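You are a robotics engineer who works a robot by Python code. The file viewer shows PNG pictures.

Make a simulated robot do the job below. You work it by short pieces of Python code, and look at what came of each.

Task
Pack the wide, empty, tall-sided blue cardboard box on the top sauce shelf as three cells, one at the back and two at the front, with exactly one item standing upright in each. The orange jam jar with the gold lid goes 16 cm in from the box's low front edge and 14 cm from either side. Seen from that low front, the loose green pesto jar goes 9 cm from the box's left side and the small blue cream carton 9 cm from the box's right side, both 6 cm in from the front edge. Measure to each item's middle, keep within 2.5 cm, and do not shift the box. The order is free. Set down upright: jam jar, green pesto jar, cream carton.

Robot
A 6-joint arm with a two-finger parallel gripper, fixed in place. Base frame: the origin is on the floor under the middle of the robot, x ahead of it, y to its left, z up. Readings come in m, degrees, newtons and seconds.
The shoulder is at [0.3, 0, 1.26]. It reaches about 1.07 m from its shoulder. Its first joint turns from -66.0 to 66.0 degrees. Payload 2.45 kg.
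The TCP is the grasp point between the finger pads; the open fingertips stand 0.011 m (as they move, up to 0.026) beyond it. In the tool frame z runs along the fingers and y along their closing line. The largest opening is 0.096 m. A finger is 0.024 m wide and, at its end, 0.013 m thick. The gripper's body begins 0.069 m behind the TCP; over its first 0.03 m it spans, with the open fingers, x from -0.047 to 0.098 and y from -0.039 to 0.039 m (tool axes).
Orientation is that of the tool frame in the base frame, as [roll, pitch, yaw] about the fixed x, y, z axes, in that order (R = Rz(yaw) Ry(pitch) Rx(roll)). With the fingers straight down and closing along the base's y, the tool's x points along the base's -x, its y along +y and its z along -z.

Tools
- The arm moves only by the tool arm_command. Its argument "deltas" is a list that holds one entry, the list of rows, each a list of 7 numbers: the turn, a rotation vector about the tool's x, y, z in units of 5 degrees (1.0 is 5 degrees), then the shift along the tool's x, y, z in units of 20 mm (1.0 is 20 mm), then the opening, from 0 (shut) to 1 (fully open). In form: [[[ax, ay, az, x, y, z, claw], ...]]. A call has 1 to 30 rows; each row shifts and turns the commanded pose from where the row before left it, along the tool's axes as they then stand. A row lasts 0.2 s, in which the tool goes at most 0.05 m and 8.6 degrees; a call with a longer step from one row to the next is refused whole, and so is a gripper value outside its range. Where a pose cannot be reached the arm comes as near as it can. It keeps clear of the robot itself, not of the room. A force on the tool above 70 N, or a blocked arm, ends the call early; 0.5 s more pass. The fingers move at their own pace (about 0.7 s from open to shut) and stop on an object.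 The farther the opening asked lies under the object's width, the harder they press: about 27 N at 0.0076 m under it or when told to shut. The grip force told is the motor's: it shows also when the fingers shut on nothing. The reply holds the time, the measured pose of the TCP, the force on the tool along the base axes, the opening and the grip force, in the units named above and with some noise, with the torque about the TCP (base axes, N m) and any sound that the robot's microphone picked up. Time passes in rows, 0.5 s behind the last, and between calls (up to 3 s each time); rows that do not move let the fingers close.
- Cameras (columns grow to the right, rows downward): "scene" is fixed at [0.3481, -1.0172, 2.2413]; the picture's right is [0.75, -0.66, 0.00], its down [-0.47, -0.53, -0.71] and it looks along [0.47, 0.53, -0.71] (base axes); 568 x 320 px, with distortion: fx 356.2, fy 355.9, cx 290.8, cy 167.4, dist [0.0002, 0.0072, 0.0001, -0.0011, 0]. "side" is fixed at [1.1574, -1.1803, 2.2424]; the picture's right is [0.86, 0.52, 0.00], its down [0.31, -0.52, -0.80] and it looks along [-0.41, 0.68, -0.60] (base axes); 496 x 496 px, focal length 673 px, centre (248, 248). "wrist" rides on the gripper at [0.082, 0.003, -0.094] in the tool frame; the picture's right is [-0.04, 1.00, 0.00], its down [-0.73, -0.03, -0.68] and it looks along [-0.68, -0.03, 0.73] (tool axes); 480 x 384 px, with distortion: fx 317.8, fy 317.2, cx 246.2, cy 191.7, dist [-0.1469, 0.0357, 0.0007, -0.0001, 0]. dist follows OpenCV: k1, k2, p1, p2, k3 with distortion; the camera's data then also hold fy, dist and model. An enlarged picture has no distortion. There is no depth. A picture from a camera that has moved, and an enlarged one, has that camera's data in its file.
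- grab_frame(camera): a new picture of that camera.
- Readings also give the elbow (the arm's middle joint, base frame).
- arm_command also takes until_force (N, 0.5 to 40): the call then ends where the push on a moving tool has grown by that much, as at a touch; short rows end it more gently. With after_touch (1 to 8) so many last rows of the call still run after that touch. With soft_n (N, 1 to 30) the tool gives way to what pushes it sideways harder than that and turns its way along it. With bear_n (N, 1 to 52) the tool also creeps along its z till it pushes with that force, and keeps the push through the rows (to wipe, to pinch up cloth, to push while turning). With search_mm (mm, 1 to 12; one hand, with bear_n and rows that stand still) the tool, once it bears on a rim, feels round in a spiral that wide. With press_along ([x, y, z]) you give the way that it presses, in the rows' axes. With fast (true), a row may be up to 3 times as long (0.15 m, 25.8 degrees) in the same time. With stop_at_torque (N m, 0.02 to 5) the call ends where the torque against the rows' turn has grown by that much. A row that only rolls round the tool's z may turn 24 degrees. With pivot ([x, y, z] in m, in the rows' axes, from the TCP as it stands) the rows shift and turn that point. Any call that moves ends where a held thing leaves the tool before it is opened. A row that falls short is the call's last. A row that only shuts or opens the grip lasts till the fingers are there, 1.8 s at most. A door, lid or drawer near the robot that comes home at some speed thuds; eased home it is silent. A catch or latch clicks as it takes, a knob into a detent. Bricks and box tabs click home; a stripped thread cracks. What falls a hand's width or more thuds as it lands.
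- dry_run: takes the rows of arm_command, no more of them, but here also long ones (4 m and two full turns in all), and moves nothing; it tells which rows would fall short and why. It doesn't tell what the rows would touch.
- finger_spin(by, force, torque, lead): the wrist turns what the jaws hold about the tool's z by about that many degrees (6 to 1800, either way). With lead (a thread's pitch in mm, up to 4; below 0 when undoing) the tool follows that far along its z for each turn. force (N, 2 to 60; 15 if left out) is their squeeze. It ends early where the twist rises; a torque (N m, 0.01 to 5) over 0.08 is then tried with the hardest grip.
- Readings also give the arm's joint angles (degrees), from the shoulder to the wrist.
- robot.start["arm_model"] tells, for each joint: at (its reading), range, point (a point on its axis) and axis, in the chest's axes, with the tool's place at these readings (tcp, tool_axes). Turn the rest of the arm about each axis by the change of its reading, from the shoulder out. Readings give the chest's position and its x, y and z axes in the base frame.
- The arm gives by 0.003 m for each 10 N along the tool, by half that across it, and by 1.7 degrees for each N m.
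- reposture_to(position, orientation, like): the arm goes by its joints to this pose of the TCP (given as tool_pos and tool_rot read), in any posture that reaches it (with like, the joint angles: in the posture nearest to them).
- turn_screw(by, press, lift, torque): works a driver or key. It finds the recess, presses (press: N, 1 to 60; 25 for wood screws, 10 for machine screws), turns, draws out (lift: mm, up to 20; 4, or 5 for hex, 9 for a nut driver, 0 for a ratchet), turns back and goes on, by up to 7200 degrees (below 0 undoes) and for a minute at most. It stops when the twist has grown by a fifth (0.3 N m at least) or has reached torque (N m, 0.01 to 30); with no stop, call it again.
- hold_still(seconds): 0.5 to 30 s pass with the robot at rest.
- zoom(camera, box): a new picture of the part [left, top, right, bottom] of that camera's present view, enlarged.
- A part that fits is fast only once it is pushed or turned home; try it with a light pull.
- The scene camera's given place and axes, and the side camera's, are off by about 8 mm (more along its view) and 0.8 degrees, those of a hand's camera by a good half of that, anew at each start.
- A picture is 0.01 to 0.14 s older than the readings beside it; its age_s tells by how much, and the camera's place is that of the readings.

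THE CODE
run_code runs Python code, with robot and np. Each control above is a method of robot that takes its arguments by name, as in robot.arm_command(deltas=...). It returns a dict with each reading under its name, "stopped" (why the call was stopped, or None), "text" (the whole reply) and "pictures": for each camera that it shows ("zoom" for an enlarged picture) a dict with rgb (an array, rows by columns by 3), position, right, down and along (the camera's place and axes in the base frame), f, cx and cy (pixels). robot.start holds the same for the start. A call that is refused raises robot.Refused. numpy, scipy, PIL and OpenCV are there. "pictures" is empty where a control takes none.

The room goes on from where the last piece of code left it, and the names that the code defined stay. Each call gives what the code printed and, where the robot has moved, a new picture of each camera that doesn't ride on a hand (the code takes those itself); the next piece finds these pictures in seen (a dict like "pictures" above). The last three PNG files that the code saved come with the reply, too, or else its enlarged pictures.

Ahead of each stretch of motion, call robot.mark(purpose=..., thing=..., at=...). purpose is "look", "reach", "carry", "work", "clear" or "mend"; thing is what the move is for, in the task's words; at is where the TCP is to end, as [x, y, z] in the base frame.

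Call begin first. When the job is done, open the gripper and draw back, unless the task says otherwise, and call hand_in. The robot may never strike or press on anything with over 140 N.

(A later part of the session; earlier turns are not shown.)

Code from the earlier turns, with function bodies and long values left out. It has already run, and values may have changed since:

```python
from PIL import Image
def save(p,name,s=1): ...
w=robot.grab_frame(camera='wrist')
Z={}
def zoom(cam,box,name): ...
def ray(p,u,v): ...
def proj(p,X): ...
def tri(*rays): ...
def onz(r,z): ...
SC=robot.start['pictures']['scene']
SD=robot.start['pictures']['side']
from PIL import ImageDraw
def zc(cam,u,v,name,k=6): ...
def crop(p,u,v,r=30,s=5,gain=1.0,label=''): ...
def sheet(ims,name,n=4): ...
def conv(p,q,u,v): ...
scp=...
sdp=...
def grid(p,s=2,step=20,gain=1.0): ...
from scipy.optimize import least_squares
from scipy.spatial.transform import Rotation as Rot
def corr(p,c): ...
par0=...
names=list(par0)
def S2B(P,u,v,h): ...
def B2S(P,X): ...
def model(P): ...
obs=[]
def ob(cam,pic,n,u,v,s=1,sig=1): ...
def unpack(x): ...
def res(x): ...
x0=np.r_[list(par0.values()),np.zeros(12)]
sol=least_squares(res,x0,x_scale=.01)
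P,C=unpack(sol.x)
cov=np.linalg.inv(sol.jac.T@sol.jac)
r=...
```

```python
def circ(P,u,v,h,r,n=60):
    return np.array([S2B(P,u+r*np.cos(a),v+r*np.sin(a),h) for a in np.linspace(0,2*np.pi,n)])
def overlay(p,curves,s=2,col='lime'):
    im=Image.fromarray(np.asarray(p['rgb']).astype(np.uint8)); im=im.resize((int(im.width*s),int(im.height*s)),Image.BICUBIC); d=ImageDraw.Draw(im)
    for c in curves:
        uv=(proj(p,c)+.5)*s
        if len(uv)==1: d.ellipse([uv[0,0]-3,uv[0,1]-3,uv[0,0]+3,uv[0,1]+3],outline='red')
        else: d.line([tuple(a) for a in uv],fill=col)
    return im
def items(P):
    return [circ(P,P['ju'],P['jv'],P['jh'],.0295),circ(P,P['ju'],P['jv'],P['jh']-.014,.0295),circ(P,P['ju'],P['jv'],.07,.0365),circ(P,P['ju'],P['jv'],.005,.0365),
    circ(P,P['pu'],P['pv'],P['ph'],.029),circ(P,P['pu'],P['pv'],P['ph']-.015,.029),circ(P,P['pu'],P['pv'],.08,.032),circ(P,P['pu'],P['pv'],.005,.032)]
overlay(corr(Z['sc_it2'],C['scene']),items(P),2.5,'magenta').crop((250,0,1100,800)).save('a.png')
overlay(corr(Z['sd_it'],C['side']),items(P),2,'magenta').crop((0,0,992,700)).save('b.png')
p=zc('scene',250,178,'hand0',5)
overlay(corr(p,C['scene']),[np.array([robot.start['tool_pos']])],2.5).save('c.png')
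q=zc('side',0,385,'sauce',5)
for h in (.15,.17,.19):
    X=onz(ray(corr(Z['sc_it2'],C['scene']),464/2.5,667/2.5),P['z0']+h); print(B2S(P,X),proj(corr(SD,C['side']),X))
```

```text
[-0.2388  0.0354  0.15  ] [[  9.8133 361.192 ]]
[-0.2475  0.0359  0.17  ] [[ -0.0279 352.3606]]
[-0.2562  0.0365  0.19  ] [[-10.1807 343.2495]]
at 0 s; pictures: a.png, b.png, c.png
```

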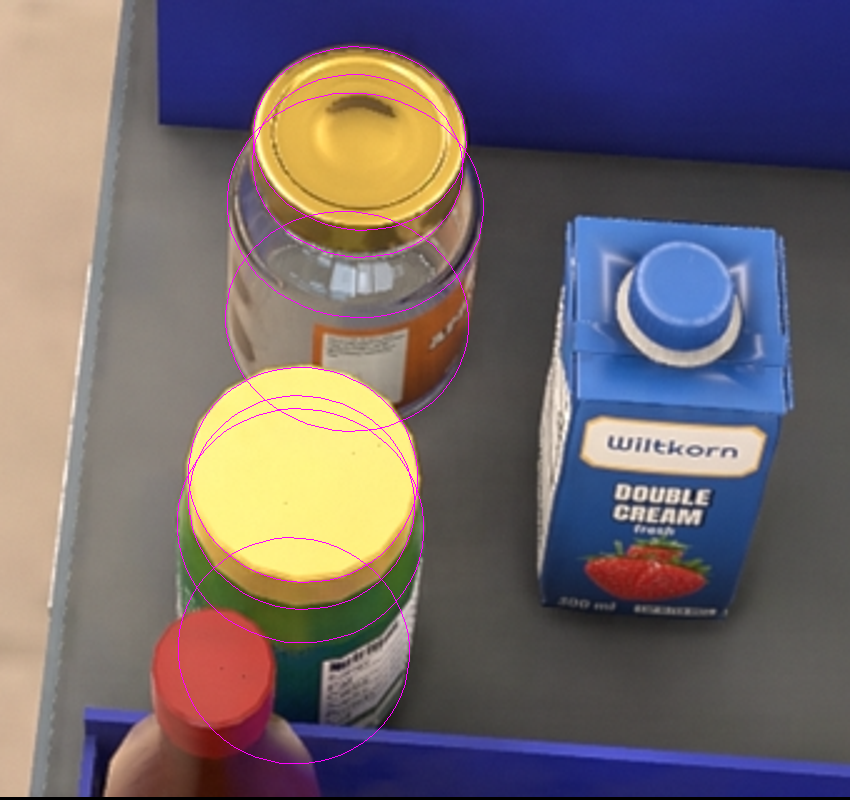

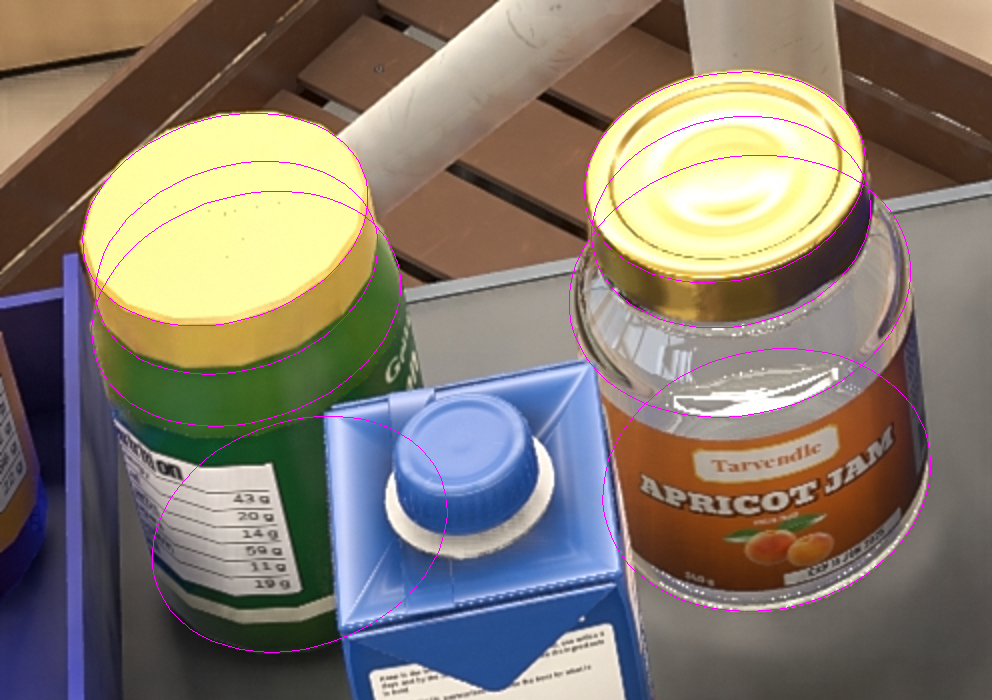

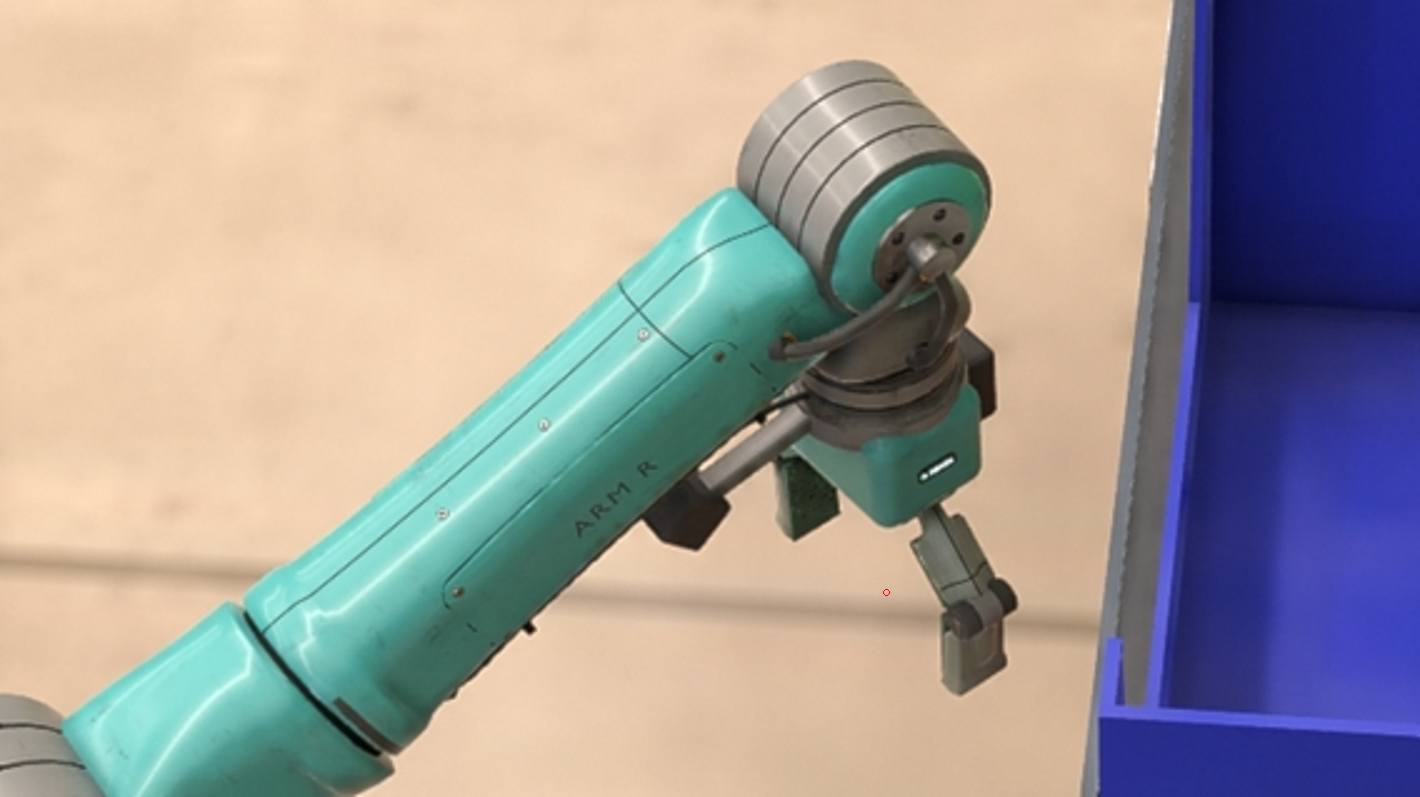

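```python
AM=robot.start['arm_model']
Cp=np.array(robot.start['chest position']); Cr=np.array(robot.start['chest axes']).T
q0=np.array(AM['at']); PT=np.array(AM['point']); AX=np.array(AM['axis']); RNG=np.array(AM['range'])
T0=np.array(AM['tool_axes']).T
def fk(q,full=False):
    R=np.eye(3);t=np.zeros(3);pts=[]
    for i in range(7):
        pts.append(Cp+Cr@(R@PT[i]+t))
        if i==2: continue
        Ri=Rot.from_rotvec(AX[i]/np.linalg.norm(AX[i])*np.radians(q[i]-q0[i])).as_matrix()
        t=t+R@(PT[i]-Ri@PT[i]); R=R@Ri
    p=Cp+Cr@(R@np.array(AM['tcp'])+t); Rt=Cr@R@T0
    return (p,Rt,np.array(pts)) if full else (p,Rt)
print(fk(q0,True))
idx=[0,1,3,4,5,6]
def ik(p,R,qs):
    def f(x):
        q=np.zeros(7);q[idx]=x; a,b=fk(q)
        return np.r_[(a-p)*5,Rot.from_matrix(b@R.T).as_rotvec()]
    s=least_squares(f,np.array(qs,float)[idx],method='lm'); q=np.zeros(7);q[idx]=s.x
    return q,np.linalg.norm(s.fun)
def Rtool(az,tilt,up=False):
    a,t=np.radians([az,tilt]); z=np.array([np.cos(a)*np.cos(t),np.sin(a)*np.cos(t),-np.sin(t)]); y=np.array([-np.sin(a),np.cos(a),0])
    if up: y=-y
    return np.stack([np.cross(y,z),y,z],1)
def Rof(r): return Rot.from_euler('xyz',r['tool_rot'],degrees=True).as_matrix()
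W0=w['pictures']['wrist']; R0=Rof(robot.start); p0=np.array(robot.start['tool_pos'])
for n,(u,v,xx) in dict(kL=(50,488,.016),kLo=(4,495,.013),kR=(922,452,.016),tipL=(228,290,.011),tipR=(748,272,.011),tipLo=(170,302,.01),tipRo=(805,280,.01),padL=(118,458,.012),padR=(862,432,.012),tipLfar=(262,378,-.011),baseL=(230,740,.016),baseR=(735,730,.016)).items():
    o,d=ray(W0,u/2,v/2); o=R0.T@(o-p0); d=R0.T@d; print(n,o+d*(xx-o[0])/d[0])
tg=dict(jam=(P['ju'],P['jv']),pesto=(P['pu'],P['pv']),cream=(P['cu'],P['cv']),jamT=(.139,.16),pestoT=(.189,.06),creamT=(.09,.06))
for n,(u,v) in tg.items():
    for tilt in (30,40):
        for az in (-45,-55,-65,-75,-85):
            q,e=ik(S2B(P,u,v,.085),Rtool(az,tilt),[55,0,0,60,0,-90,0])
            pts=fk(q,True)[2]
            print(n,tilt,az,q.round(0),round(e,3),'elbow',B2S(P,pts[3]).round(2),'wrist',B2S(P,pts[5]).round(2))
```

```text
(array([ 1.0206, -0.0613,  0.8857]), array([[-1.   ,  0.   ,  0.001],
       [ 0.   ,  1.   ,  0.   ],
       [-0.001,  0.   , -1.   ]]), array([[ 0.3013,  0.    ,  1.3597],
       [ 0.3013,  0.    ,  1.2597],
       [ 0.3963, -0.0081,  1.1662],
       [ 0.6467, -0.0294,  0.9774],
       [ 0.7781, -0.0406,  0.9936],
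       [ 1.0204, -0.0613,  1.1073],
       [ 1.0205, -0.0613,  1.0373]]))
kL [ 0.016  -0.0637 -0.0425]
kLo [ 0.013  -0.0742 -0.0416]
kR [ 0.016   0.0615 -0.0401]
tipL [ 0.011  -0.0552  0.0138]
tipR [0.011  0.053  0.0136]
tipLo [ 0.01   -0.0682  0.012 ]
tipRo [0.01   0.0649 0.0119]
padL [ 0.012  -0.0585 -0.0334]
padR [ 0.012   0.0571 -0.0323]
tipLfar [-0.011  -0.053   0.0102]
baseL [ 0.016  -0.0261 -0.0755]
baseR [ 0.016   0.0249 -0.075 ]
jam 30 -45 [  66.   82.    0.   80.   18. -103.   -6.] 0.0 elbow [-0.01 -0.28 -0.17] wrist [-0.07 -0.13  0.2 ]
jam 30 -55 [  62.   82.    0.   82.    7. -103.   -2.] 0.0 elbow [ 0.01 -0.27 -0.17] wrist [-0.03 -0.13  0.2 ]
jam 30 -65 [  59.   82.    0.   82.   -5. -103.    2.] 0.0 elbow [ 0.04 -0.27 -0.17] wrist [-0.   -0.12  0.2 ]
jam 30 -75 [  56.   82.    0.   80.  -17. -103.    6.] 0.0 elbow [ 0.06 -0.26 -0.17] wrist [ 0.03 -0.1   0.2 ]
jam 30 -85 [  53.   83.    0.   77.  -28. -102.   11.] 0.0 elbow [ 0.08 -0.26 -0.16] wrist [ 0.06 -0.08  0.2 ]
jam 40 -45 [  65.   87.    0.   71.   16. -110.   -8.] 0.0 elbow [-0.01 -0.28 -0.12] wrist [-0.07 -0.11  0.23]
jam 40 -55 [  62.   87.    0.   73.    6. -110.   -3.] 0.0 elbow [ 0.01 -0.27 -0.13] wrist [-0.04 -0.1   0.23]
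jam 40 -65 [  59.   87.    0.   73.   -4. -110.    2.] 0.0 elbow [ 0.03 -0.27 -0.13] wrist [-0.01 -0.1   0.23]
jam 40 -75 [  57.   87.    0.   71.  -15. -110.    7.] 0.0 elbow [ 0.05 -0.26 -0.13] wrist [ 0.02 -0.08  0.23]
jam 40 -85 [  54.   88.    0.   69.  -24. -109.   12.] 0.0 elbow [ 0.07 -0.26 -0.12] wrist [ 0.04 -0.07  0.23]
pesto 30 -45 [ 74.  84.   0.  72.  26. -99. -11.] 0.0 elbow [-0.07 -0.31 -0.15] wrist [-0.17 -0.14  0.2 ]
pesto 30 -55 [ 72.  83.   0.  75.  15. -99.  -6.] 0.0 elbow [-0.05 -0.3  -0.16] wrist [-0.14 -0.14  0.2 ]
pesto 30 -65 [  69.   83.    0.   77.    3. -100.   -1.] 0.0 elbow [-0.03 -0.29 -0.16] wrist [-0.1  -0.13  0.2 ]
pesto 30 -75 [  66.   83.    0.   76.   -8. -100.    3.] 0.0 elbow [-0.01 -0.28 -0.16] wrist [-0.07 -0.11  0.2 ]
pesto 30 -85 [ 63.  84.   0.  74. -19. -99.   8.] 0.0 elbow [ 0.01 -0.27 -0.15] wrist [-0.05 -0.1   0.2 ]
pesto 40 -45 [  74.   90.    0.   63.   22. -105.  -13.] 0.0 elbow [-0.07 -0.31 -0.11] wrist [-0.17 -0.12  0.23]
pesto 40 -55 [  71.   89.    0.   66.   13. -106.   -7.] 0.0 elbow [-0.05 -0.3  -0.11] wrist [-0.14 -0.11  0.23]
pesto 40 -65 [  69.   89.    0.   67.    3. -106.   -2.] 0.0 elbow [-0.03 -0.29 -0.12] wrist [-0.11 -0.11  0.23]
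pesto 40 -75 [  66.   89.    0.   67.   -7. -106.    4.] 0.0 elbow [-0.01 -0.28 -0.11] wrist [-0.08 -0.09  0.23]
pesto 40 -85 [  63.   89.    0.   65.  -17. -106.   10.] 0.0 elbow [ 0.01 -0.28 -0.11] wrist [-0.06 -0.08  0.23]
cream 30 -45 [ 68.  90.   0.  54.  19. -87. -13.] 0.0 elbow [-0.02 -0.29 -0.1 ] wrist [-0.12 -0.05  0.2 ]
cream 30 -55 [ 65.  89.   0.  57.   9. -87.  -5.] 0.0 elbow [-0.01 -0.28 -0.11] wrist [-0.09 -0.04  0.2 ]
cream 30 -65 [ 62.  89.   0.  58.  -2. -87.   2.] 0.0 elbow [ 0.01 -0.27 -0.11] wrist [-0.06 -0.03  0.2 ]
cream 30 -75 [ 59.  90.   0.  56. -13. -87.   9.] 0.0 elbow [ 0.04 -0.27 -0.11] wrist [-0.03 -0.02  0.2 ]
cream 30 -85 [ 57.  91.   0.  52. -24. -87.  16.] 0.0 elbow [ 0.05 -0.26 -0.1 ] wrist [-0.  -0.   0.2]
cream 40 -45 [ 67.  99.   0.  40.  17. -90. -14.] 0.0 elbow [-0.02 -0.3  -0.04] wrist [-0.12 -0.02  0.23]
cream 40 -55 [ 65.  97.   0.  43.   7. -91.  -6.] 0.0 elbow [-0.   -0.29 -0.05] wrist [-0.09 -0.02  0.23]
cream 40 -65 [ 62.  97.   0.  44.  -2. -91.   2.] 0.0 elbow [ 0.02 -0.28 -0.05] wrist [-0.07 -0.01  0.23]
cream 40 -75 [ 60.  98.   0.  42. -11. -91.  10.] 0.0 elbow [ 0.03 -0.28 -0.05] wrist [-0.04 -0.    0.23]
cream 40 -85 [ 58. 100.   0.  37. -21. -90.  18.] 0.0 elbow [ 0.05 -0.28 -0.03] wrist [-0.01  0.02  0.23]
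jamT 30 -45 [ 46.  86.   0.  66.   1. -92.  -0.] 0.0 elbow [ 0.14 -0.25 -0.13] wrist [ 0.14 -0.03  0.2 ]
jamT 30 -55 [ 43.  87.   0.  65. -10. -92.   6.] 0.0 elbow [ 0.16 -0.25 -0.13] wrist [ 0.17 -0.03  0.2 ]
jamT 30 -65 [ 40.  88.   0.  62. -21. -92.  12.] 0.0 elbow [ 0.18 -0.26 -0.12] wrist [ 0.2  -0.02  0.2 ]
jamT 30 -75 [ 38.  89.   0.  57. -32. -92.  20.] 0.0 elbow [ 0.2  -0.26 -0.11] wrist [ 0.23 -0.01  0.2 ]
jamT 30 -85 [  36.   92.    0.   49.  139. -268.  208.] 0.0 elbow [ 0.22 -0.26 -0.09] wrist [0.26 0.01 0.2 ]
jamT 40 -45 [ 46.  93.   0.  55.   1. -97.  -0.] 0.0 elbow [ 0.14 -0.26 -0.08] wrist [ 0.14 -0.01  0.23]
jamT 40 -55 [ 43.  93.   0.  54.  -9. -97.   6.] 0.0 elbow [ 0.16 -0.26 -0.08] wrist [ 0.17 -0.01  0.23]
jamT 40 -65 [ 41.  94.   0.  50. -18. -97.  14.] 0.0 elbow [ 0.18 -0.26 -0.07] wrist [0.2  0.   0.23]
jamT 40 -75 [ 39.  96.   0.  45. -27. -97.  22.] 0.0 elbow [ 0.19 -0.26 -0.05] wrist [0.22 0.01 0.23]
jamT 40 -85 [ 37. 123.   0. -13. -36. -75.  46.] 0.0 elbow [ 0.19 -0.35  0.13] wrist [0.25 0.03 0.23]
pestoT 30 -45 [  41.   80.    0.   88.   -4. -108.    1.] 0.0 elbow [ 0.18 -0.26 -0.18] wrist [ 0.19 -0.13  0.2 ]
pestoT 30 -55 [  38.   80.    0.   86.  -16. -107.    4.] 0.0 elbow [ 0.2  -0.26 -0.18] wrist [ 0.22 -0.13  0.2 ]
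pestoT 30 -65 [  35.   81.    0.   84.  -27. -107.    8.] 0.0 elbow [ 0.23 -0.26 -0.17] wrist [ 0.25 -0.12  0.2 ]
pestoT 30 -75 [  32.   82.    0.   80.  -38. -106.   13.] 0.0 elbow [ 0.25 -0.27 -0.17] wrist [ 0.28 -0.11  0.2 ]
pestoT 30 -85 [  30.   84.    0.   74.  -48. -106.   19.] 0.0 elbow [ 0.26 -0.27 -0.15] wrist [ 0.31 -0.09  0.2 ]
pestoT 40 -45 [  41.   85.    0.   79.   -3. -115.    1.] 0.0 elbow [ 0.18 -0.25 -0.14] wrist [ 0.19 -0.11  0.23]
pestoT 40 -55 [  38.   85.    0.   78.  -14. -114.    5.] 0.0 elbow [ 0.2  -0.26 -0.14] wrist [ 0.22 -0.11  0.23]
pestoT 40 -65 [  36.   86.    0.   76.  -24. -114.   10.] 0.0 elbow [ 0.22 -0.26 -0.14] wrist [ 0.25 -0.1   0.23]
pestoT 40 -75 [  33.   87.    0.   72.  -34. -113.   15.] 0.0 elbow [ 0.24 -0.26 -0.13] wrist [ 0.27 -0.09  0.23]
pestoT 40 -85 [  32.   89.    0.   67.  -42. -113.   21.] 0.0 elbow [ 0.25 -0.27 -0.11] wrist [ 0.3  -0.07  0.23]
creamT 30 -45 [  51.   80.    0.   87.    5. -108.   -1.] 0.0 elbow [ 0.1  -0.26 -0.18] wrist [ 0.09 -0.13  0.2 ]
creamT 30 -55 [  47.   80.    0.   87.   -7. -108.    2.] 0.0 elbow [ 0.13 -0.25 -0.18] wrist [ 0.12 -0.13  0.2 ]
creamT 30 -65 [  44.   81.    0.   86.  -19. -107.    5.] 0.0 elbow [ 0.15 -0.25 -0.18] wrist [ 0.16 -0.12  0.2 ]
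creamT 30 -75 [  41.   81.    0.   83.  -30. -106.    9.] 0.0 elbow [ 0.18 -0.25 -0.17] wrist [ 0.19 -0.11  0.2 ]
creamT 30 -85 [  39.   83.    0.   78.  -40. -106.   14.] 0.0 elbow [ 0.19 -0.26 -0.16] wrist [ 0.21 -0.09  0.2 ]
creamT 40 -45 [  51.   85.    0.   79.    5. -114.   -2.] 0.0 elbow [ 0.1  -0.25 -0.14] wrist [ 0.09 -0.11  0.23]
creamT 40 -55 [  48.   85.    0.   79.   -6. -114.    2.] 0.0 elbow [ 0.13 -0.25 -0.14] wrist [ 0.12 -0.11  0.23]
creamT 40 -65 [  45.   86.    0.   78.  -17. -114.    6.] 0.0 elbow [ 0.15 -0.25 -0.14] wrist [ 0.15 -0.1   0.23]
creamT 40 -75 [  42.   86.    0.   75.  -27. -114.   11.] 0.0 elbow [ 0.17 -0.25 -0.13] wrist [ 0.17 -0.09  0.23]
creamT 40 -85 [  40.   88.    0.   71.  -36. -113.   17.] 0.0 elbow [ 0.18 -0.25 -0.12] wrist [ 0.2  -0.07  0.23]
at 0 s; pictures: none, as the robot has not moved
```

```python
r=robot.zoom(camera='side',box=[0,335,125,460]); Z['sauce']=r['pictures']['zoom']
prof=[(.005,.03),(.08,.03),(.1,.029),(.12,.023),(.14,.015),(.17,.0145)]
overlay(corr(Z['sauce'],C['side']),[circ(P,-.2475,.036,h,rr) for h,rr in prof],2,'lime').save('a.png')
def rows_from(poses,start):
    p,R=start; rows=[]
    for pp,RR,g in poses:
        rv=np.degrees(Rot.from_matrix(R.T@RR).as_rotvec())/5; s=R.T@(pp-p)/.02
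        rows.append([float(a) for a in (*rv,*s,np.clip(g/.096,0,1))]); p,R=pp,RR
    return rows
for az in (-70,-76,-80,-84):
    ps=[(S2B(P,.3,-.1,.15),Rtool(-30,15),.096),(S2B(P,-.06,-.01,.17),Rtool(-52,33),.096),(S2B(P,P['pu'],P['pv'],.105),Rtool(az,38),.096)]
    print(az,[ik(a,b,[55,85,0,70,0,-100,0])[0].round(1) for a,b,c in ps])
    print(robot.dry_run(deltas=[rows_from(ps,(p0,R0))])['text'])
```

```text
-70 [array([  31.1,   79.4,    0. ,  112.3,    1.2, -116.7,    0.2]), array([  65.1,   91.2,    0. ,   81.1,   12.1, -115.5,   -1.9]), array([  67.2,   90.1,    0. ,   66.4,   -2.3, -104.5,    1.2])]
would fall short: row 1, 2, 3 (row 1: joint 5 at its end (1 is at the shoulder); short by 0.737 m and 79.0 degrees; no clear posture reaches the last pose from here; it does with the tool turned by [-3.0, 9.0, -12.0] degrees about the base axes)
-76 [array([  31.1,   79.4,    0. ,  112.3,    1.2, -116.7,    0.2]), array([  65.1,   91.2,    0. ,   81.1,   12.1, -115.5,   -1.9]), array([  65.6,   90.2,    0. ,   65.8,   -8.5, -104.4,    4.3])]
would fall short: row 1, 2, 3 (row 1: joint 5 at its end (1 is at the shoulder); short by 0.737 m and 79.0 degrees; no clear posture reaches the last pose from here; it does with the tool turned by [-2.0, 9.0, -12.0] degrees about the base axes)
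-80 [array([  31.1,   79.4,    0. ,  112.3,    1.2, -116.7,    0.2]), array([  65.1,   91.2,    0. ,   81.1,   12.1, -115.5,   -1.9]), array([  64.5,   90.5,    0. ,   65.1,  -12.5, -104.3,    6.5])]
would fall short: row 1, 2, 3 (row 1: joint 5 at its end (1 is at the shoulder); short by 0.737 m and 79.0 degrees; no clear posture reaches the last pose from here; it does with the tool turned by [-2.0, 9.0, -12.0] degrees about the base axes)
-84 [array([  31.1,   79.4,    0. ,  112.3,    1.2, -116.7,    0.2]), array([  65.1,   91.2,    0. ,   81.1,   12.1, -115.5,   -1.9]), array([  63.5,   90.8,    0. ,   64.2,  -16.5, -104.2,    8.8])]
would fall short: row 1, 2, 3 (row 1: joint 5 at its end (1 is at the shoulder); short by 0.737 m and 79.0 degrees; another posture of the arm reaches the last pose)
at 0 s; pictures: scene, side, a.png
```

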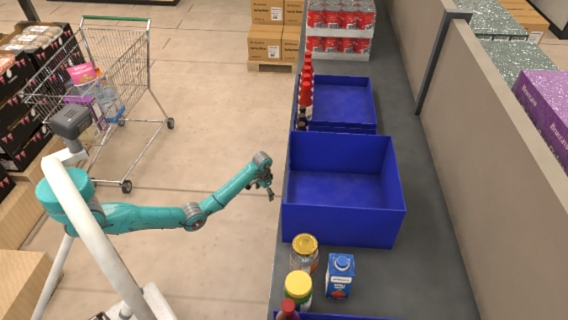

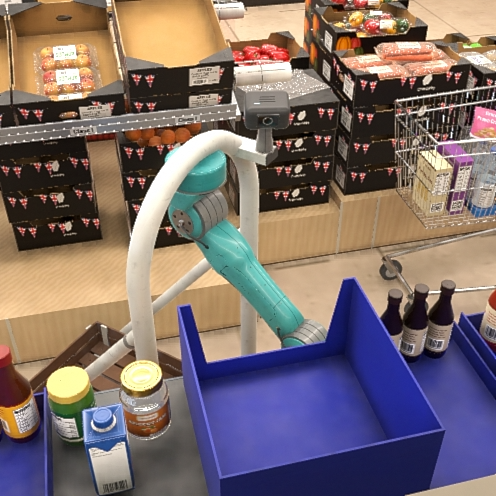

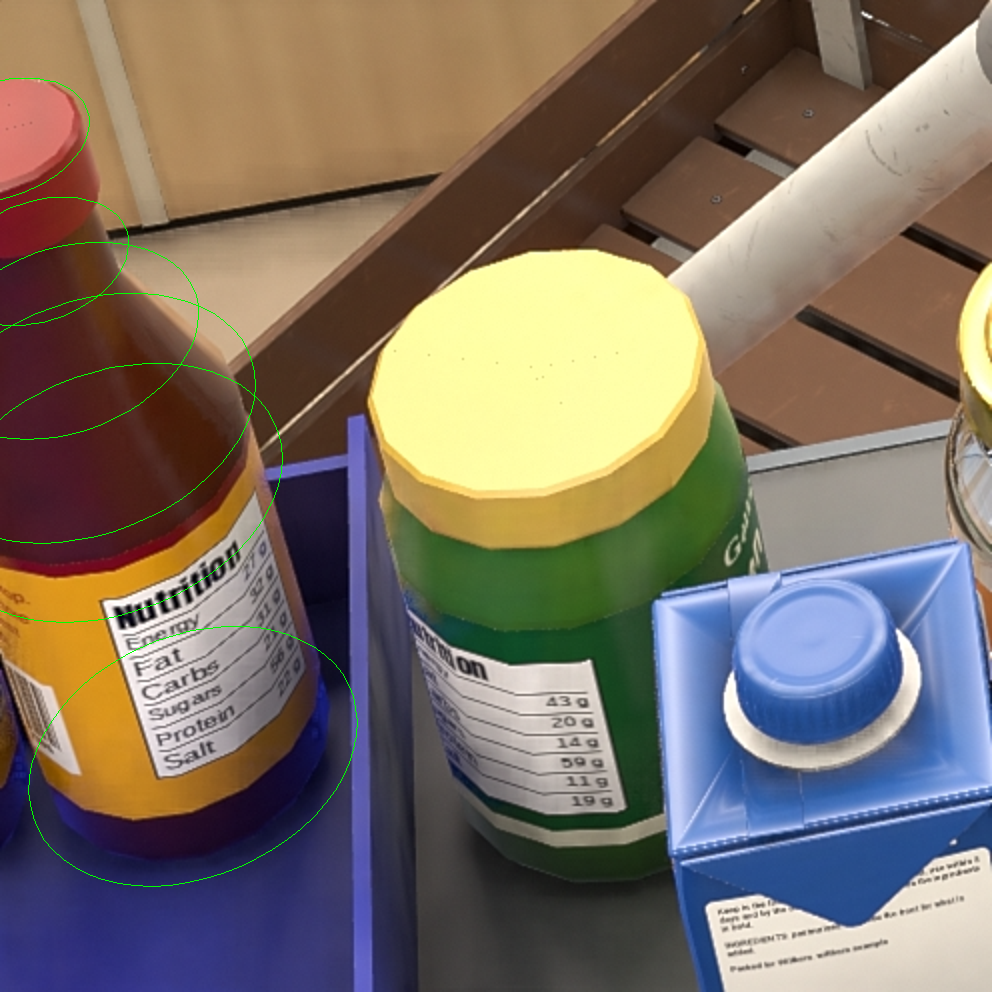

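```python
def tipz(w):
    y=w/2+.009-.022; return .011+np.sqrt(.0483**2-y*y)-.0333
def boxpts(x,y,z,st=.006):
    g=np.meshgrid(*[np.linspace(a,b,max(2,int(abs(b-a)/st)+1)) for a,b in (x,y,z)],indexing='ij')
    m=np.zeros(g[0].shape,bool); m[[0,-1]]=1;m[:,[0,-1]]=1;m[:,:,[0,-1]]=1
    return np.stack([a[m] for a in g]+[np.zeros(m.sum())],1)
def grip_pts(w):
    t=tipz(w); o={}
    for s,n in ((1,'L'),(-1,'R')):
        pad=boxpts((-.012,.012),(s*w/2,s*(w/2+.013)),(t-.045,t),.004)
        k=np.array([s*(w/2+.009),t-.05]); b=np.array([s*.022,-.072])
        l=[[x,*(k+(b-k)*f),.0095] for x in (-.01,0,.01) for f in np.linspace(0,1,6)]
        o['f'+n]=np.r_[pad,l]
    o['body']=boxpts((-.047,.03),(-.039,.039),(-.15,-.069),.01)
    o['cam']=np.array([[.085,.003,-.098,.02]]+[[.085-.055*f,.003,-.098-.04*f,.01] for f in np.linspace(0,1,5)])
    o['wrist']=np.array([[0,0,z,.038] for z in (-.16,-.18,-.2)]+[[0,0,-.2216,.058]])
    return o
def sdbox(X,lo,hi):
    c=(np.array(lo)+hi)/2;e=(np.array(hi)-lo)/2;q=np.abs(X-c)-e
    return np.linalg.norm(np.maximum(q,0),axis=1)+np.minimum(q.max(1),0)
def sdcyl(X,u,v,r,h0,h1):
    q=np.stack([np.hypot(X[:,0]-u,X[:,1]-v)-r,np.abs(X[:,2]-(h0+h1)/2)-(h1-h0)/2],1)
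    return np.linalg.norm(np.maximum(q,0),axis=1)+np.minimum(q.max(1),0)
PROF=dict(jam=[(.036,0,.075),(.034,.075,.081),(.0295,.08,.104)],pesto=[(.032,0,.088),(.0295,.088,.108)],sauce=[(.0265,0,.1),(.024,.1,.11),(.02,.11,.12),(.016,.12,.17)])
def obst(X,loc):
    W,D,H,t=P['W'],P['D'],P['H'],P['t']; o={}
    o['shelf']=sdbox(X,(-2,-.018,-1.4),(2,.5,0))
    o['box']=np.min([sdbox(X,(0,0,0),(t,D,H)),sdbox(X,(W-t,0,0),(W,D,H)),sdbox(X,(0,D-t,0),(W,D,H)),sdbox(X,(0,0,0),(W,t,.04))]+[f for h,uu in ((.075,.04),(.11,.033),(.14,.027),(H,.021)) for f in (sdbox(X,(0,0,0),(uu,t,h)),sdbox(X,(W-uu,0,0),(W,t,h)))],0)
    o['left']=sdbox(X,(W,0,0),(1.5,.07,.21))
    o['tray']=sdbox(X,(-.5,0,0),(P['tu'],.3,.05))
    o['sauce']=np.min([sdcyl(X,u,.036,*a) for a in PROF['sauce'] for u in (-.2475,-.307)],0)
    for n,(u,v,h) in loc.items():
        o[n]=np.min([sdcyl(X-[0,0,h],u,v,*a) for a in PROF[n]],0) if n!='cream' else np.minimum(sdbox(X,(u-.027,v-.028,h),(u+.027,v+.028,h+.121)),sdcyl(X,u,v,.014,h,h+.135))
    return o
def clear(p,R,w,loc,q=None,held=None,n=4):
    G={k:np.c_[v[:,:3]@R.T+p,v[:,3]] for k,v in grip_pts(w).items()}
    if held is not None: G['held']=np.c_[held@R.T+p,np.zeros(len(held))]
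    if q is not None:
        pts=fk(q,True)[2]
        G['arm']=np.array([[*(pts[a]+(pts[b]-pts[a])*f),r] for a,b,r in ((4,5,.048),(3,4,.06)) for f in np.linspace(0,1,12)])
    out=[]
    for k,v in G.items():
        for m,d in obst(B2S(P,v[:,:3]),loc).items(): out.append((round(float((d-v[:,3]).min())*1000),k+'-'+m))
    return sorted(out)[:n]
LOC=dict(jam=(P['ju'],P['jv'],0),pesto=(P['pu'],P['pv'],0),cream=(P['cu'],P['cv'],0))
QS=[55,85,0,70,0,-100,0]
def gpose(u,v,h,az,tilt,dz=0):
    R=Rtool(az,tilt); return S2B(P,u,v,h)-R[:,2]*dz,R
for n,h,dz,ww,azs in (('jam',.102,.009,.074,(-52,-56)),('jam',.062,.0,.082,(-52,)),('pesto',.104,.009,.074,(-84,-88,-92)),('pesto',.08,.005,.078,(-84,-88,-92)),('cream',.1,.0,.085,(-60,))):
    for tilt in (25,30,35):
        for az in azs:
            p,R=gpose(*LOC[n][:2],h,az,tilt,dz); q,e=ik(p,R,QS)
            print(n,h,tilt,az,q[[0,5]].round(1),clear(p,R,ww,LOC,q,n=5))
```

```text
jam 0.102 25 -52 [  63.7 -100.7] [(6, 'fL-box'), (7, 'fL-jam'), (7, 'fR-jam'), (19, 'body-box'), (21, 'fR-pesto')]
jam 0.102 25 -56 [  62.3 -100.9] [(4, 'fL-box'), (7, 'fL-jam'), (7, 'fR-jam'), (14, 'body-box'), (21, 'fR-pesto')]
jam 0.102 30 -52 [  63.6 -104.4] [(6, 'fL-box'), (6, 'fL-jam'), (6, 'fR-jam'), (19, 'body-box'), (21, 'fR-pesto')]
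jam 0.102 30 -56 [  62.2 -104.6] [(4, 'fL-box'), (6, 'fL-jam'), (6, 'fR-jam'), (14, 'body-box'), (21, 'fR-pesto')]
jam 0.102 35 -52 [  63.4 -107.7] [(6, 'fL-box'), (6, 'fL-jam'), (6, 'fR-jam'), (19, 'body-box'), (21, 'fR-pesto')]
jam 0.102 35 -56 [  62.1 -107.9] [(4, 'fL-box'), (6, 'fL-jam'), (6, 'fR-jam'), (14, 'body-box'), (21, 'fR-pesto')]
jam 0.062 25 -52 [ 63.6 -98.9] [(3, 'fL-box'), (5, 'fL-jam'), (5, 'fR-jam'), (17, 'fR-pesto'), (19, 'body-box')]
jam 0.062 30 -52 [  63.4 -102.9] [(3, 'fL-box'), (5, 'fL-jam'), (5, 'fR-jam'), (17, 'fR-pesto'), (19, 'body-box')]
jam 0.062 35 -52 [  63.2 -106.5] [(3, 'fL-box'), (5, 'fL-jam'), (5, 'fR-jam'), (16, 'fR-pesto'), (19, 'body-box')]
pesto 0.104 25 -84 [ 62.4 -96.8] [(5, 'fL-pesto'), (5, 'fR-pesto'), (6, 'fL-jam'), (7, 'fR-sauce'), (24, 'fL-cream')]
pesto 0.104 25 -88 [ 61.2 -96.6] [(5, 'fL-jam'), (5, 'fL-pesto'), (5, 'fR-pesto'), (9, 'fR-sauce'), (19, 'body-jam')]
pesto 0.104 25 -92 [ 60.  -96.4] [(5, 'fL-jam'), (5, 'fL-pesto'), (5, 'fR-pesto'), (12, 'fR-sauce'), (13, 'body-jam')]
pesto 0.104 30 -84 [  62.7 -100.4] [(5, 'fL-pesto'), (5, 'fR-pesto'), (7, 'fR-sauce'), (8, 'fL-jam'), (23, 'fL-cream')]
pesto 0.104 30 -88 [  61.5 -100.2] [(5, 'fL-pesto'), (5, 'fR-pesto'), (8, 'fL-jam'), (9, 'fR-sauce'), (21, 'fL-cream')]
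pesto 0.104 30 -92 [  60.4 -100. ] [(5, 'fL-pesto'), (5, 'fR-pesto'), (7, 'fL-jam'), (11, 'fR-sauce'), (17, 'body-jam')]
pesto 0.104 35 -84 [  63.  -103.6] [(5, 'fL-pesto'), (5, 'fR-pesto'), (7, 'fR-sauce'), (11, 'fL-jam'), (23, 'fL-cream')]
pesto 0.104 35 -88 [  62.  -103.4] [(5, 'fL-pesto'), (5, 'fR-pesto'), (9, 'fR-sauce'), (10, 'fL-jam'), (21, 'fL-cream')]
pesto 0.104 35 -92 [  60.9 -103.2] [(5, 'fL-pesto'), (5, 'fR-pesto'), (10, 'fL-jam'), (11, 'fR-sauce'), (19, 'fL-cream')]
pesto 0.08 25 -84 [ 62.5 -96.1] [(0, 'fL-jam'), (2, 'fR-sauce'), (7, 'fL-pesto'), (7, 'fR-pesto'), (13, 'fR-tray')]
pesto 0.08 25 -88 [ 61.3 -95.9] [(0, 'fL-jam'), (4, 'fR-sauce'), (7, 'fL-pesto'), (7, 'fR-pesto'), (13, 'body-jam')]
pesto 0.08 25 -92 [ 60.2 -95.8] [(0, 'fL-jam'), (6, 'fR-sauce'), (7, 'body-jam'), (7, 'fL-pesto'), (7, 'fR-pesto')]
pesto 0.08 30 -84 [ 62.8 -99.9] [(1, 'fR-sauce'), (3, 'fL-jam'), (7, 'fL-pesto'), (7, 'fR-pesto'), (13, 'fR-tray')]
pesto 0.08 30 -88 [ 61.7 -99.7] [(2, 'fL-jam'), (3, 'fR-sauce'), (7, 'fL-pesto'), (7, 'fR-pesto'), (13, 'fR-tray')]
pesto 0.08 30 -92 [ 60.6 -99.6] [(3, 'fL-jam'), (6, 'fR-sauce'), (7, 'fL-pesto'), (7, 'fR-pesto'), (9, 'body-jam')]
pesto 0.08 35 -84 [  63.2 -103.3] [(1, 'fR-sauce'), (4, 'fL-jam'), (7, 'fL-pesto'), (7, 'fR-pesto'), (12, 'fR-tray')]
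pesto 0.08 35 -88 [  62.1 -103.1] [(3, 'fR-sauce'), (4, 'fL-jam'), (7, 'fL-pesto'), (7, 'fR-pesto'), (12, 'fR-tray')]
pesto 0.08 35 -92 [  61.1 -103. ] [(4, 'fL-jam'), (5, 'fR-sauce'), (7, 'fL-pesto'), (7, 'fR-pesto'), (9, 'body-jam')]
cream 0.1 25 -60 [ 63.6 -83.6] [(-14, 'cam-jam'), (-2, 'body-jam'), (-1, 'body-pesto'), (3, 'fR-pesto'), (5, 'fL-jam')]
cream 0.1 30 -60 [ 63.5 -86.5] [(-12, 'cam-jam'), (1, 'body-pesto'), (5, 'body-jam'), (6, 'fR-pesto'), (9, 'fL-cream')]
cream 0.1 35 -60 [ 63.5 -88.7] [(-8, 'cam-jam'), (7, 'body-pesto'), (8, 'fR-pesto'), (9, 'fL-cream'), (9, 'fR-cream')]
at 0 s; pictures: none, as the robot has not moved
```

```python
from scipy.interpolate import CubicSpline, PchipInterpolator
def ease(n,a=.25):
    t=np.linspace(0,1,2001); v=np.minimum(1,np.minimum(t/a,(1-t)/a)); v=.5-.5*np.cos(np.pi*v); v=np.maximum(v,.12); s=np.cumsum(v); s=(s-s[0])/(s[-1]-s[0])
    return np.interp(np.arange(1,n+1)/n,t,s)
def report(poses,loc,qs,held=None,every=1):
    q=np.array(qs,float); rows=np.array(rows_from(poses,CMD))
    for i,(p,R,g) in enumerate(poses):
        q,e=ik(p,R,q)
        if i%every==0 or i==len(poses)-1: print(i,B2S(P,p).round(3),q[idx].round(0),'' if e<1e-3 else 'IK!',round(np.linalg.norm(rows[i,3:6])*20),round(np.linalg.norm(rows[i,:3])*5,1),clear(p,R,g if held is None else GW,loc,q,held,3))
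CMD=(p0.copy(),R0.copy())
pre=(S2B(P,-.064,-.04,.145),Rtool(-59,27))
qp,e=ik(*pre,QS); print(qp,clear(*pre,.076,LOC,qp))
ctrl=np.array([q0,[9,62,0,88,0,-109,-4],[28,86,0,121,0,-113,0],[60,86,0,106,2,-113,0],qp])
from scipy.special import comb
def bez(c,t):
    n=len(c)-1; return sum(comb(n,i)*t**i*(1-t)**(n-i)*np.asarray(c[i],float) for i in range(n+1))
ts=np.linspace(0,1,200); F=[fk(bez(ctrl,t)) for t in ts]
L=np.r_[0,np.cumsum([np.linalg.norm(F[i+1][0]-F[i][0]) for i in range(199)])]; print(L[-1])
poses=[]
for s in ease(30,.16):
    t=np.interp(s*L[-1],L,ts); p,R=fk(bez(ctrl,t)); R=Rot.from_matrix(R).as_matrix()
    poses.append((p+(p0-F[0][0])*(1-s),R,.096 if s<.6 else .076))
report(poses,LOC,q0)
print(robot.dry_run(deltas=[rows_from(poses,CMD)])['text'])
```

```text
[  64.263    84.3932    0.       94.555     5.2109 -115.9602   -0.1098] [(21, 'fL-box'), (64, 'fL-jam'), (77, 'fR-pesto'), (80, 'fR-jam')]
1.1629968244834963
0 [ 0.614 -0.146 -0.518] [   5.   46.   69.   -0. -114.   -5.]  6 0.8 [(68, 'body-shelf'), (71, 'fR-shelf'), (72, 'wrist-shelf')]
1 [ 0.616 -0.142 -0.508] [   5.   46.   70.   -0. -114.   -5.]  11 1.2 [(65, 'body-shelf'), (68, 'fR-shelf'), (71, 'wrist-shelf')]
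2 [ 0.619 -0.132 -0.486] [   5.   47.   71.   -0. -114.   -5.]  25 2.7 [(57, 'body-shelf'), (59, 'fR-shelf'), (69, 'wrist-shelf')]
3 [ 0.621 -0.117 -0.451] [   6.   49.   73.   -0. -113.   -5.]  38 4.1 [(47, 'body-shelf'), (47, 'fR-shelf'), (67, 'wrist-shelf')]
4 [ 0.621 -0.101 -0.409] [   7.   51.   75.    0. -113.   -4.]  45 4.8 [(31, 'fR-shelf'), (35, 'body-shelf'), (65, 'wrist-shelf')]
5 [ 0.617 -0.086 -0.366] [   8.   53.   78.    0. -113.   -4.]  46 4.8 [(16, 'fR-shelf'), (26, 'body-shelf'), (64, 'wrist-shelf')]
6 [ 0.61  -0.072 -0.322] [   9.   55.   80.    0. -112.   -4.]  46 4.8 [(3, 'fR-shelf'), (18, 'body-shelf'), (65, 'wrist-shelf')]
7 [ 0.6   -0.06  -0.279] [  10.   57.   83.    0. -112.   -4.]  46 4.7 [(-8, 'fR-shelf'), (11, 'body-shelf'), (60, 'fL-shelf')]
8 [ 0.586 -0.05  -0.237] [  11.   59.   85.    0. -112.   -4.]  46 4.7 [(-18, 'fR-shelf'), (7, 'body-shelf'), (48, 'fL-shelf')]
9 [ 0.569 -0.041 -0.195] [  12.   61.   87.    0. -112.   -3.]  46 4.6 [(-26, 'fR-shelf'), (4, 'body-shelf'), (38, 'fL-shelf')]
10 [ 0.549 -0.034 -0.154] [  14.   63.   89.    0. -112.   -3.]  46 4.6 [(-32, 'fR-shelf'), (3, 'body-shelf'), (29, 'fL-shelf')]
11 [ 0.526 -0.029 -0.114] [  16.   64.   92.    0. -112.   -3.]  46 4.5 [(-35, 'fR-shelf'), (4, 'body-shelf'), (22, 'fL-shelf')]
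12 [ 0.501 -0.025 -0.076] [  17.   66.   94.    0. -112.   -3.]  46 4.5 [(-37, 'fR-shelf'), (9, 'body-shelf'), (17, 'fL-shelf')]
13 [ 0.474 -0.023 -0.04 ] [  19.   68.   96.    0. -112.   -3.]  46 4.4 [(-35, 'fR-shelf'), (11, 'fR-left'), (13, 'fL-shelf')]
14 [ 0.444 -0.023 -0.005] [  21.   70.   98.    0. -112.   -2.]  46 4.4 [(-19, 'fR-shelf'), (-8, 'fR-left'), (11, 'fL-shelf')]
15 [ 0.411 -0.024  0.028] [  24.   72.  100.    0. -112.   -2.]  46 4.3 [(-14, 'fR-left'), (14, 'fR-shelf'), (24, 'fL-shelf')]
16 [ 0.377 -0.027  0.059] [  26.   74.  101.    0. -112.   -2.]  46 4.2 [(-8, 'fR-left'), (30, 'fL-left'), (41, 'fR-box')]
17 [ 0.341 -0.031  0.087] [  29.   76.  103.    1. -112.   -2.]  46 4.2 [(-5, 'fR-left'), (18, 'fR-box'), (22, 'fL-left')]
18 [ 0.304 -0.037  0.113] [  32.   77.  104.    1. -112.   -1.]  46 4.1 [(3, 'fR-box'), (8, 'fR-left'), (25, 'fL-left')]
19 [ 0.264 -0.042  0.135] [  35.   79.  105.    1. -112.   -1.]  46 4.0 [(24, 'fR-box'), (29, 'fL-left'), (40, 'fL-box')]
20 [ 0.223 -0.049  0.155] [  39.   80.  106.    1. -113.   -1.]  46 3.9 [(32, 'fL-box'), (34, 'fL-left'), (69, 'fR-box')]
21 [ 0.18  -0.054  0.171] [  43.   82.  106.    2. -113.   -1.]  46 3.8 [(45, 'fL-box'), (58, 'fL-left'), (110, 'fR-box')]
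22 [ 0.136 -0.059  0.182] [  47.   83.  106.    2. -113.   -0.]  46 3.8 [(76, 'fR-box'), (82, 'fL-box'), (99, 'fL-left')]
23 [ 0.091 -0.062  0.188] [  51.   84.  105.    2. -114.   -0.]  46 3.8 [(52, 'fR-box'), (114, 'fL-box'), (140, 'body-box')]
24 [ 0.045 -0.062  0.188] [  55.   85.  103.    3. -114.   -0.]  46 4.0 [(50, 'fR-box'), (72, 'fL-box'), (121, 'fR-jam')]
25 [ 0.001 -0.058  0.181] [  59.   85.  101.    4. -115.   -0.]  45 4.2 [(37, 'fL-box'), (62, 'fR-box'), (106, 'fR-jam')]
26 [-0.034 -0.052  0.168] [  62.   85.   98.    4. -115.   -0.]  38 4.0 [(20, 'fL-box'), (85, 'fR-box'), (93, 'fR-jam')]
27 [-0.054 -0.046  0.155] [  63.   85.   96.    5. -116.   -0.]  24 3.0 [(15, 'fL-box'), (77, 'fL-jam'), (86, 'fR-jam')]
28 [-0.061 -0.042  0.149] [  64.   84.   95.    5. -116.   -0.]  10 1.4 [(19, 'fL-box'), (68, 'fL-jam'), (82, 'fR-jam')]
29 [-0.064 -0.04   0.145] [  64.   84.   95.    5. -116.   -0.]  5 0.8 [(21, 'fL-box'), (64, 'fL-jam'), (77, 'fR-pesto')]
would fall short: row 29 (row 29: joint 1, 5 at its end (1 is at the shoulder); short by 0.01 m and 2.0 degrees; no clear posture reaches the last pose from here; it does with the tool turned by [-3.0, 6.0, -13.0] degrees about the base axes)
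at 0 s; pictures: scene, side
```

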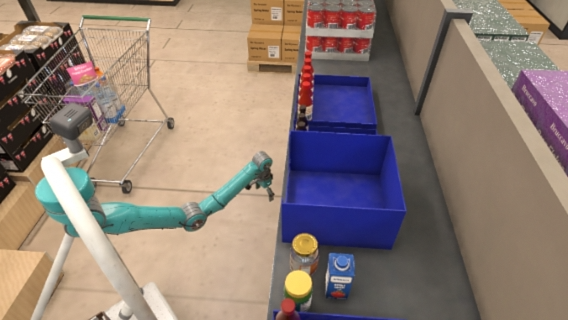

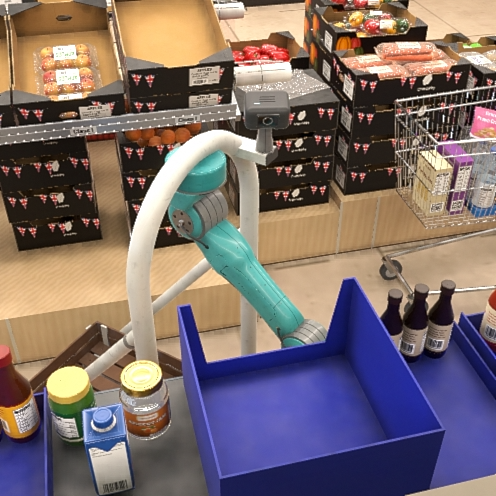

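```python
pre=(S2B(P,-.060,-.04,.135),Rtool(-59,24))
qp,e=ik(*pre,QS); print(qp,clear(*pre,.076,LOC,qp))
ctrl=np.array([q0,[10,54,0,96,0,-109,-4],[27,76,0,134,0,-111,0],[63,79,0,112,2,-113,0],qp])
F=[fk(bez(ctrl,t)) for t in ts]
L=np.r_[0,np.cumsum([np.linalg.norm(F[i+1][0]-F[i][0]) for i in range(199)])]; print(L[-1])
poses=[]
for s in ease(30,.16):
    t=np.interp(s*L[-1],L,ts); p,R=fk(bez(ctrl,t)); R=Rot.from_matrix(R).as_matrix()
    poses.append((p+(p0-F[0][0])*(1-s),R,.096 if s<.6 else .075))
report(poses,LOC,q0)
print(robot.dry_run(deltas=[rows_from(poses,CMD)])['text'])
```

```text
[  63.8739   81.6848    0.       98.0837    4.8611 -113.7769   -0.0238] [(17, 'fL-box'), (61, 'fL-jam'), (75, 'fR-jam'), (76, 'fR-pesto')]
1.0934231314772802
0 [ 0.614 -0.146 -0.518] [   5.   46.   69.   -0. -114.   -5.]  5 0.8 [(68, 'body-shelf'), (72, 'fR-shelf'), (72, 'wrist-shelf')]
1 [ 0.614 -0.142 -0.509] [   5.   46.   70.   -0. -114.   -5.]  10 1.3 [(65, 'body-shelf'), (68, 'fR-shelf'), (72, 'wrist-shelf')]
2 [ 0.615 -0.133 -0.488] [   6.   47.   72.   -0. -114.   -5.]  23 3.0 [(58, 'body-shelf'), (61, 'fR-shelf'), (71, 'wrist-shelf')]
3 [ 0.615 -0.119 -0.455] [   6.   48.   75.   -0. -113.   -5.]  36 4.5 [(49, 'body-shelf'), (49, 'fR-shelf'), (71, 'wrist-shelf')]
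4 [ 0.612 -0.104 -0.415] [   7.   49.   78.    0. -113.   -4.]  42 5.2 [(34, 'fR-shelf'), (40, 'body-shelf'), (72, 'wrist-shelf')]
5 [ 0.605 -0.091 -0.375] [   8.   50.   82.    0. -112.   -4.]  43 5.1 [(21, 'fR-shelf'), (32, 'body-shelf'), (73, 'wrist-shelf')]
6 [ 0.595 -0.079 -0.334] [   9.   52.   85.    0. -112.   -4.]  43 5.0 [(10, 'fR-shelf'), (26, 'body-shelf'), (76, 'wrist-shelf')]
7 [ 0.583 -0.068 -0.294] [  10.   53.   88.    0. -112.   -4.]  43 4.9 [(0, 'fR-shelf'), (22, 'body-shelf'), (67, 'fL-shelf')]
8 [ 0.568 -0.059 -0.255] [  12.   54.   91.    0. -112.   -4.]  43 4.9 [(-8, 'fR-shelf'), (19, 'body-shelf'), (57, 'fL-shelf')]
9 [ 0.549 -0.052 -0.216] [  13.   56.   94.    0. -111.   -3.]  43 4.8 [(-14, 'fR-shelf'), (18, 'body-shelf'), (48, 'fL-shelf')]
10 [ 0.529 -0.046 -0.179] [  15.   57.   97.    0. -111.   -3.]  43 4.7 [(-18, 'fR-shelf'), (19, 'body-shelf'), (41, 'fL-shelf')]
11 [ 0.506 -0.042 -0.143] [  16.   59.   99.    0. -111.   -3.]  43 4.6 [(-21, 'fR-shelf'), (21, 'body-shelf'), (35, 'fL-shelf')]
12 [ 0.48  -0.04  -0.108] [  18.   60.  102.    0. -111.   -3.]  43 4.5 [(-22, 'fR-shelf'), (25, 'body-shelf'), (31, 'fL-shelf')]
13 [ 0.453 -0.039 -0.075] [  20.   62.  104.    0. -111.   -2.]  43 4.5 [(-21, 'fR-shelf'), (28, 'fL-shelf'), (31, 'body-shelf')]
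14 [ 0.423 -0.039 -0.043] [  22.   63.  106.    0. -111.   -2.]  43 4.4 [(-18, 'fR-shelf'), (27, 'fL-shelf'), (30, 'fR-left')]
15 [ 0.392 -0.041 -0.013] [  25.   65.  108.    0. -111.   -2.]  43 4.3 [(-11, 'fR-shelf'), (7, 'fR-left'), (26, 'fL-shelf')]
16 [ 0.359 -0.043  0.015] [  27.   67.  110.    1. -111.   -2.]  43 4.2 [(1, 'fR-shelf'), (9, 'fR-left'), (29, 'fR-box')]
17 [ 0.325 -0.047  0.04 ] [  30.   68.  112.    1. -111.   -2.]  43 4.1 [(11, 'fR-left'), (12, 'fR-box'), (23, 'fR-shelf')]
18 [ 0.289 -0.051  0.064] [  33.   70.  113.    1. -111.   -1.]  43 4.0 [(18, 'fR-box'), (29, 'fR-left'), (38, 'fL-left')]
19 [ 0.251 -0.055  0.085] [  36.   71.  114.    1. -111.   -1.]  43 3.8 [(37, 'fR-box'), (40, 'fL-left'), (43, 'fL-box')]
20 [ 0.213 -0.06   0.104] [  40.   73.  114.    1. -112.   -1.]  43 3.7 [(43, 'fL-box'), (46, 'fL-left'), (61, 'fR-box')]
21 [ 0.173 -0.064  0.12 ] [  43.   74.  114.    1. -112.   -1.]  43 3.6 [(52, 'fL-box'), (70, 'fL-left'), (78, 'fR-box')]
22 [ 0.132 -0.066  0.133] [  47.   76.  114.    2. -112.   -0.]  43 3.6 [(70, 'fR-box'), (81, 'fL-box'), (106, 'fL-left')]
23 [ 0.089 -0.068  0.142] [  51.   77.  112.    2. -112.   -0.]  43 3.6 [(52, 'fR-box'), (99, 'fL-box'), (129, 'fL-shelf')]
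24 [ 0.047 -0.067  0.148] [  55.   78.  110.    3. -113.   -0.]  43 3.7 [(51, 'fR-box'), (70, 'fL-box'), (109, 'fR-jam')]
25 [ 0.005 -0.064  0.149] [  59.   80.  107.    3. -113.   -0.]  42 3.9 [(40, 'fL-box'), (61, 'fR-box'), (97, 'fR-jam')]
26 [-0.03  -0.058  0.146] [  62.   81.  104.    4. -113.   -0.]  35 3.7 [(25, 'fL-box'), (84, 'fR-box'), (88, 'fR-jam')]
27 [-0.051 -0.05   0.141] [  63.   81.  101.    4. -114.   -0.]  23 2.8 [(17, 'fL-box'), (75, 'fL-jam'), (83, 'fR-jam')]
28 [-0.058 -0.044  0.137] [  64.   81.   99.    5. -114.   -0.]  10 1.5 [(17, 'fL-box'), (66, 'fL-jam'), (78, 'fR-jam')]
29 [-0.06  -0.04   0.135] [  64.   82.   98.    5. -114.   -0.]  5 0.9 [(17, 'fL-box'), (61, 'fL-jam'), (75, 'fR-jam')]
would fall short: row 30 (row 30: joint 1, 5 at its end (1 is at the shoulder); short by 0.006 m and 1.0 degrees; no clear posture reaches the last pose from here; it does with the tool turned by [-3.0, 5.0, -14.0] degrees about the base axes)
at 0 s; pictures: scene, side
```

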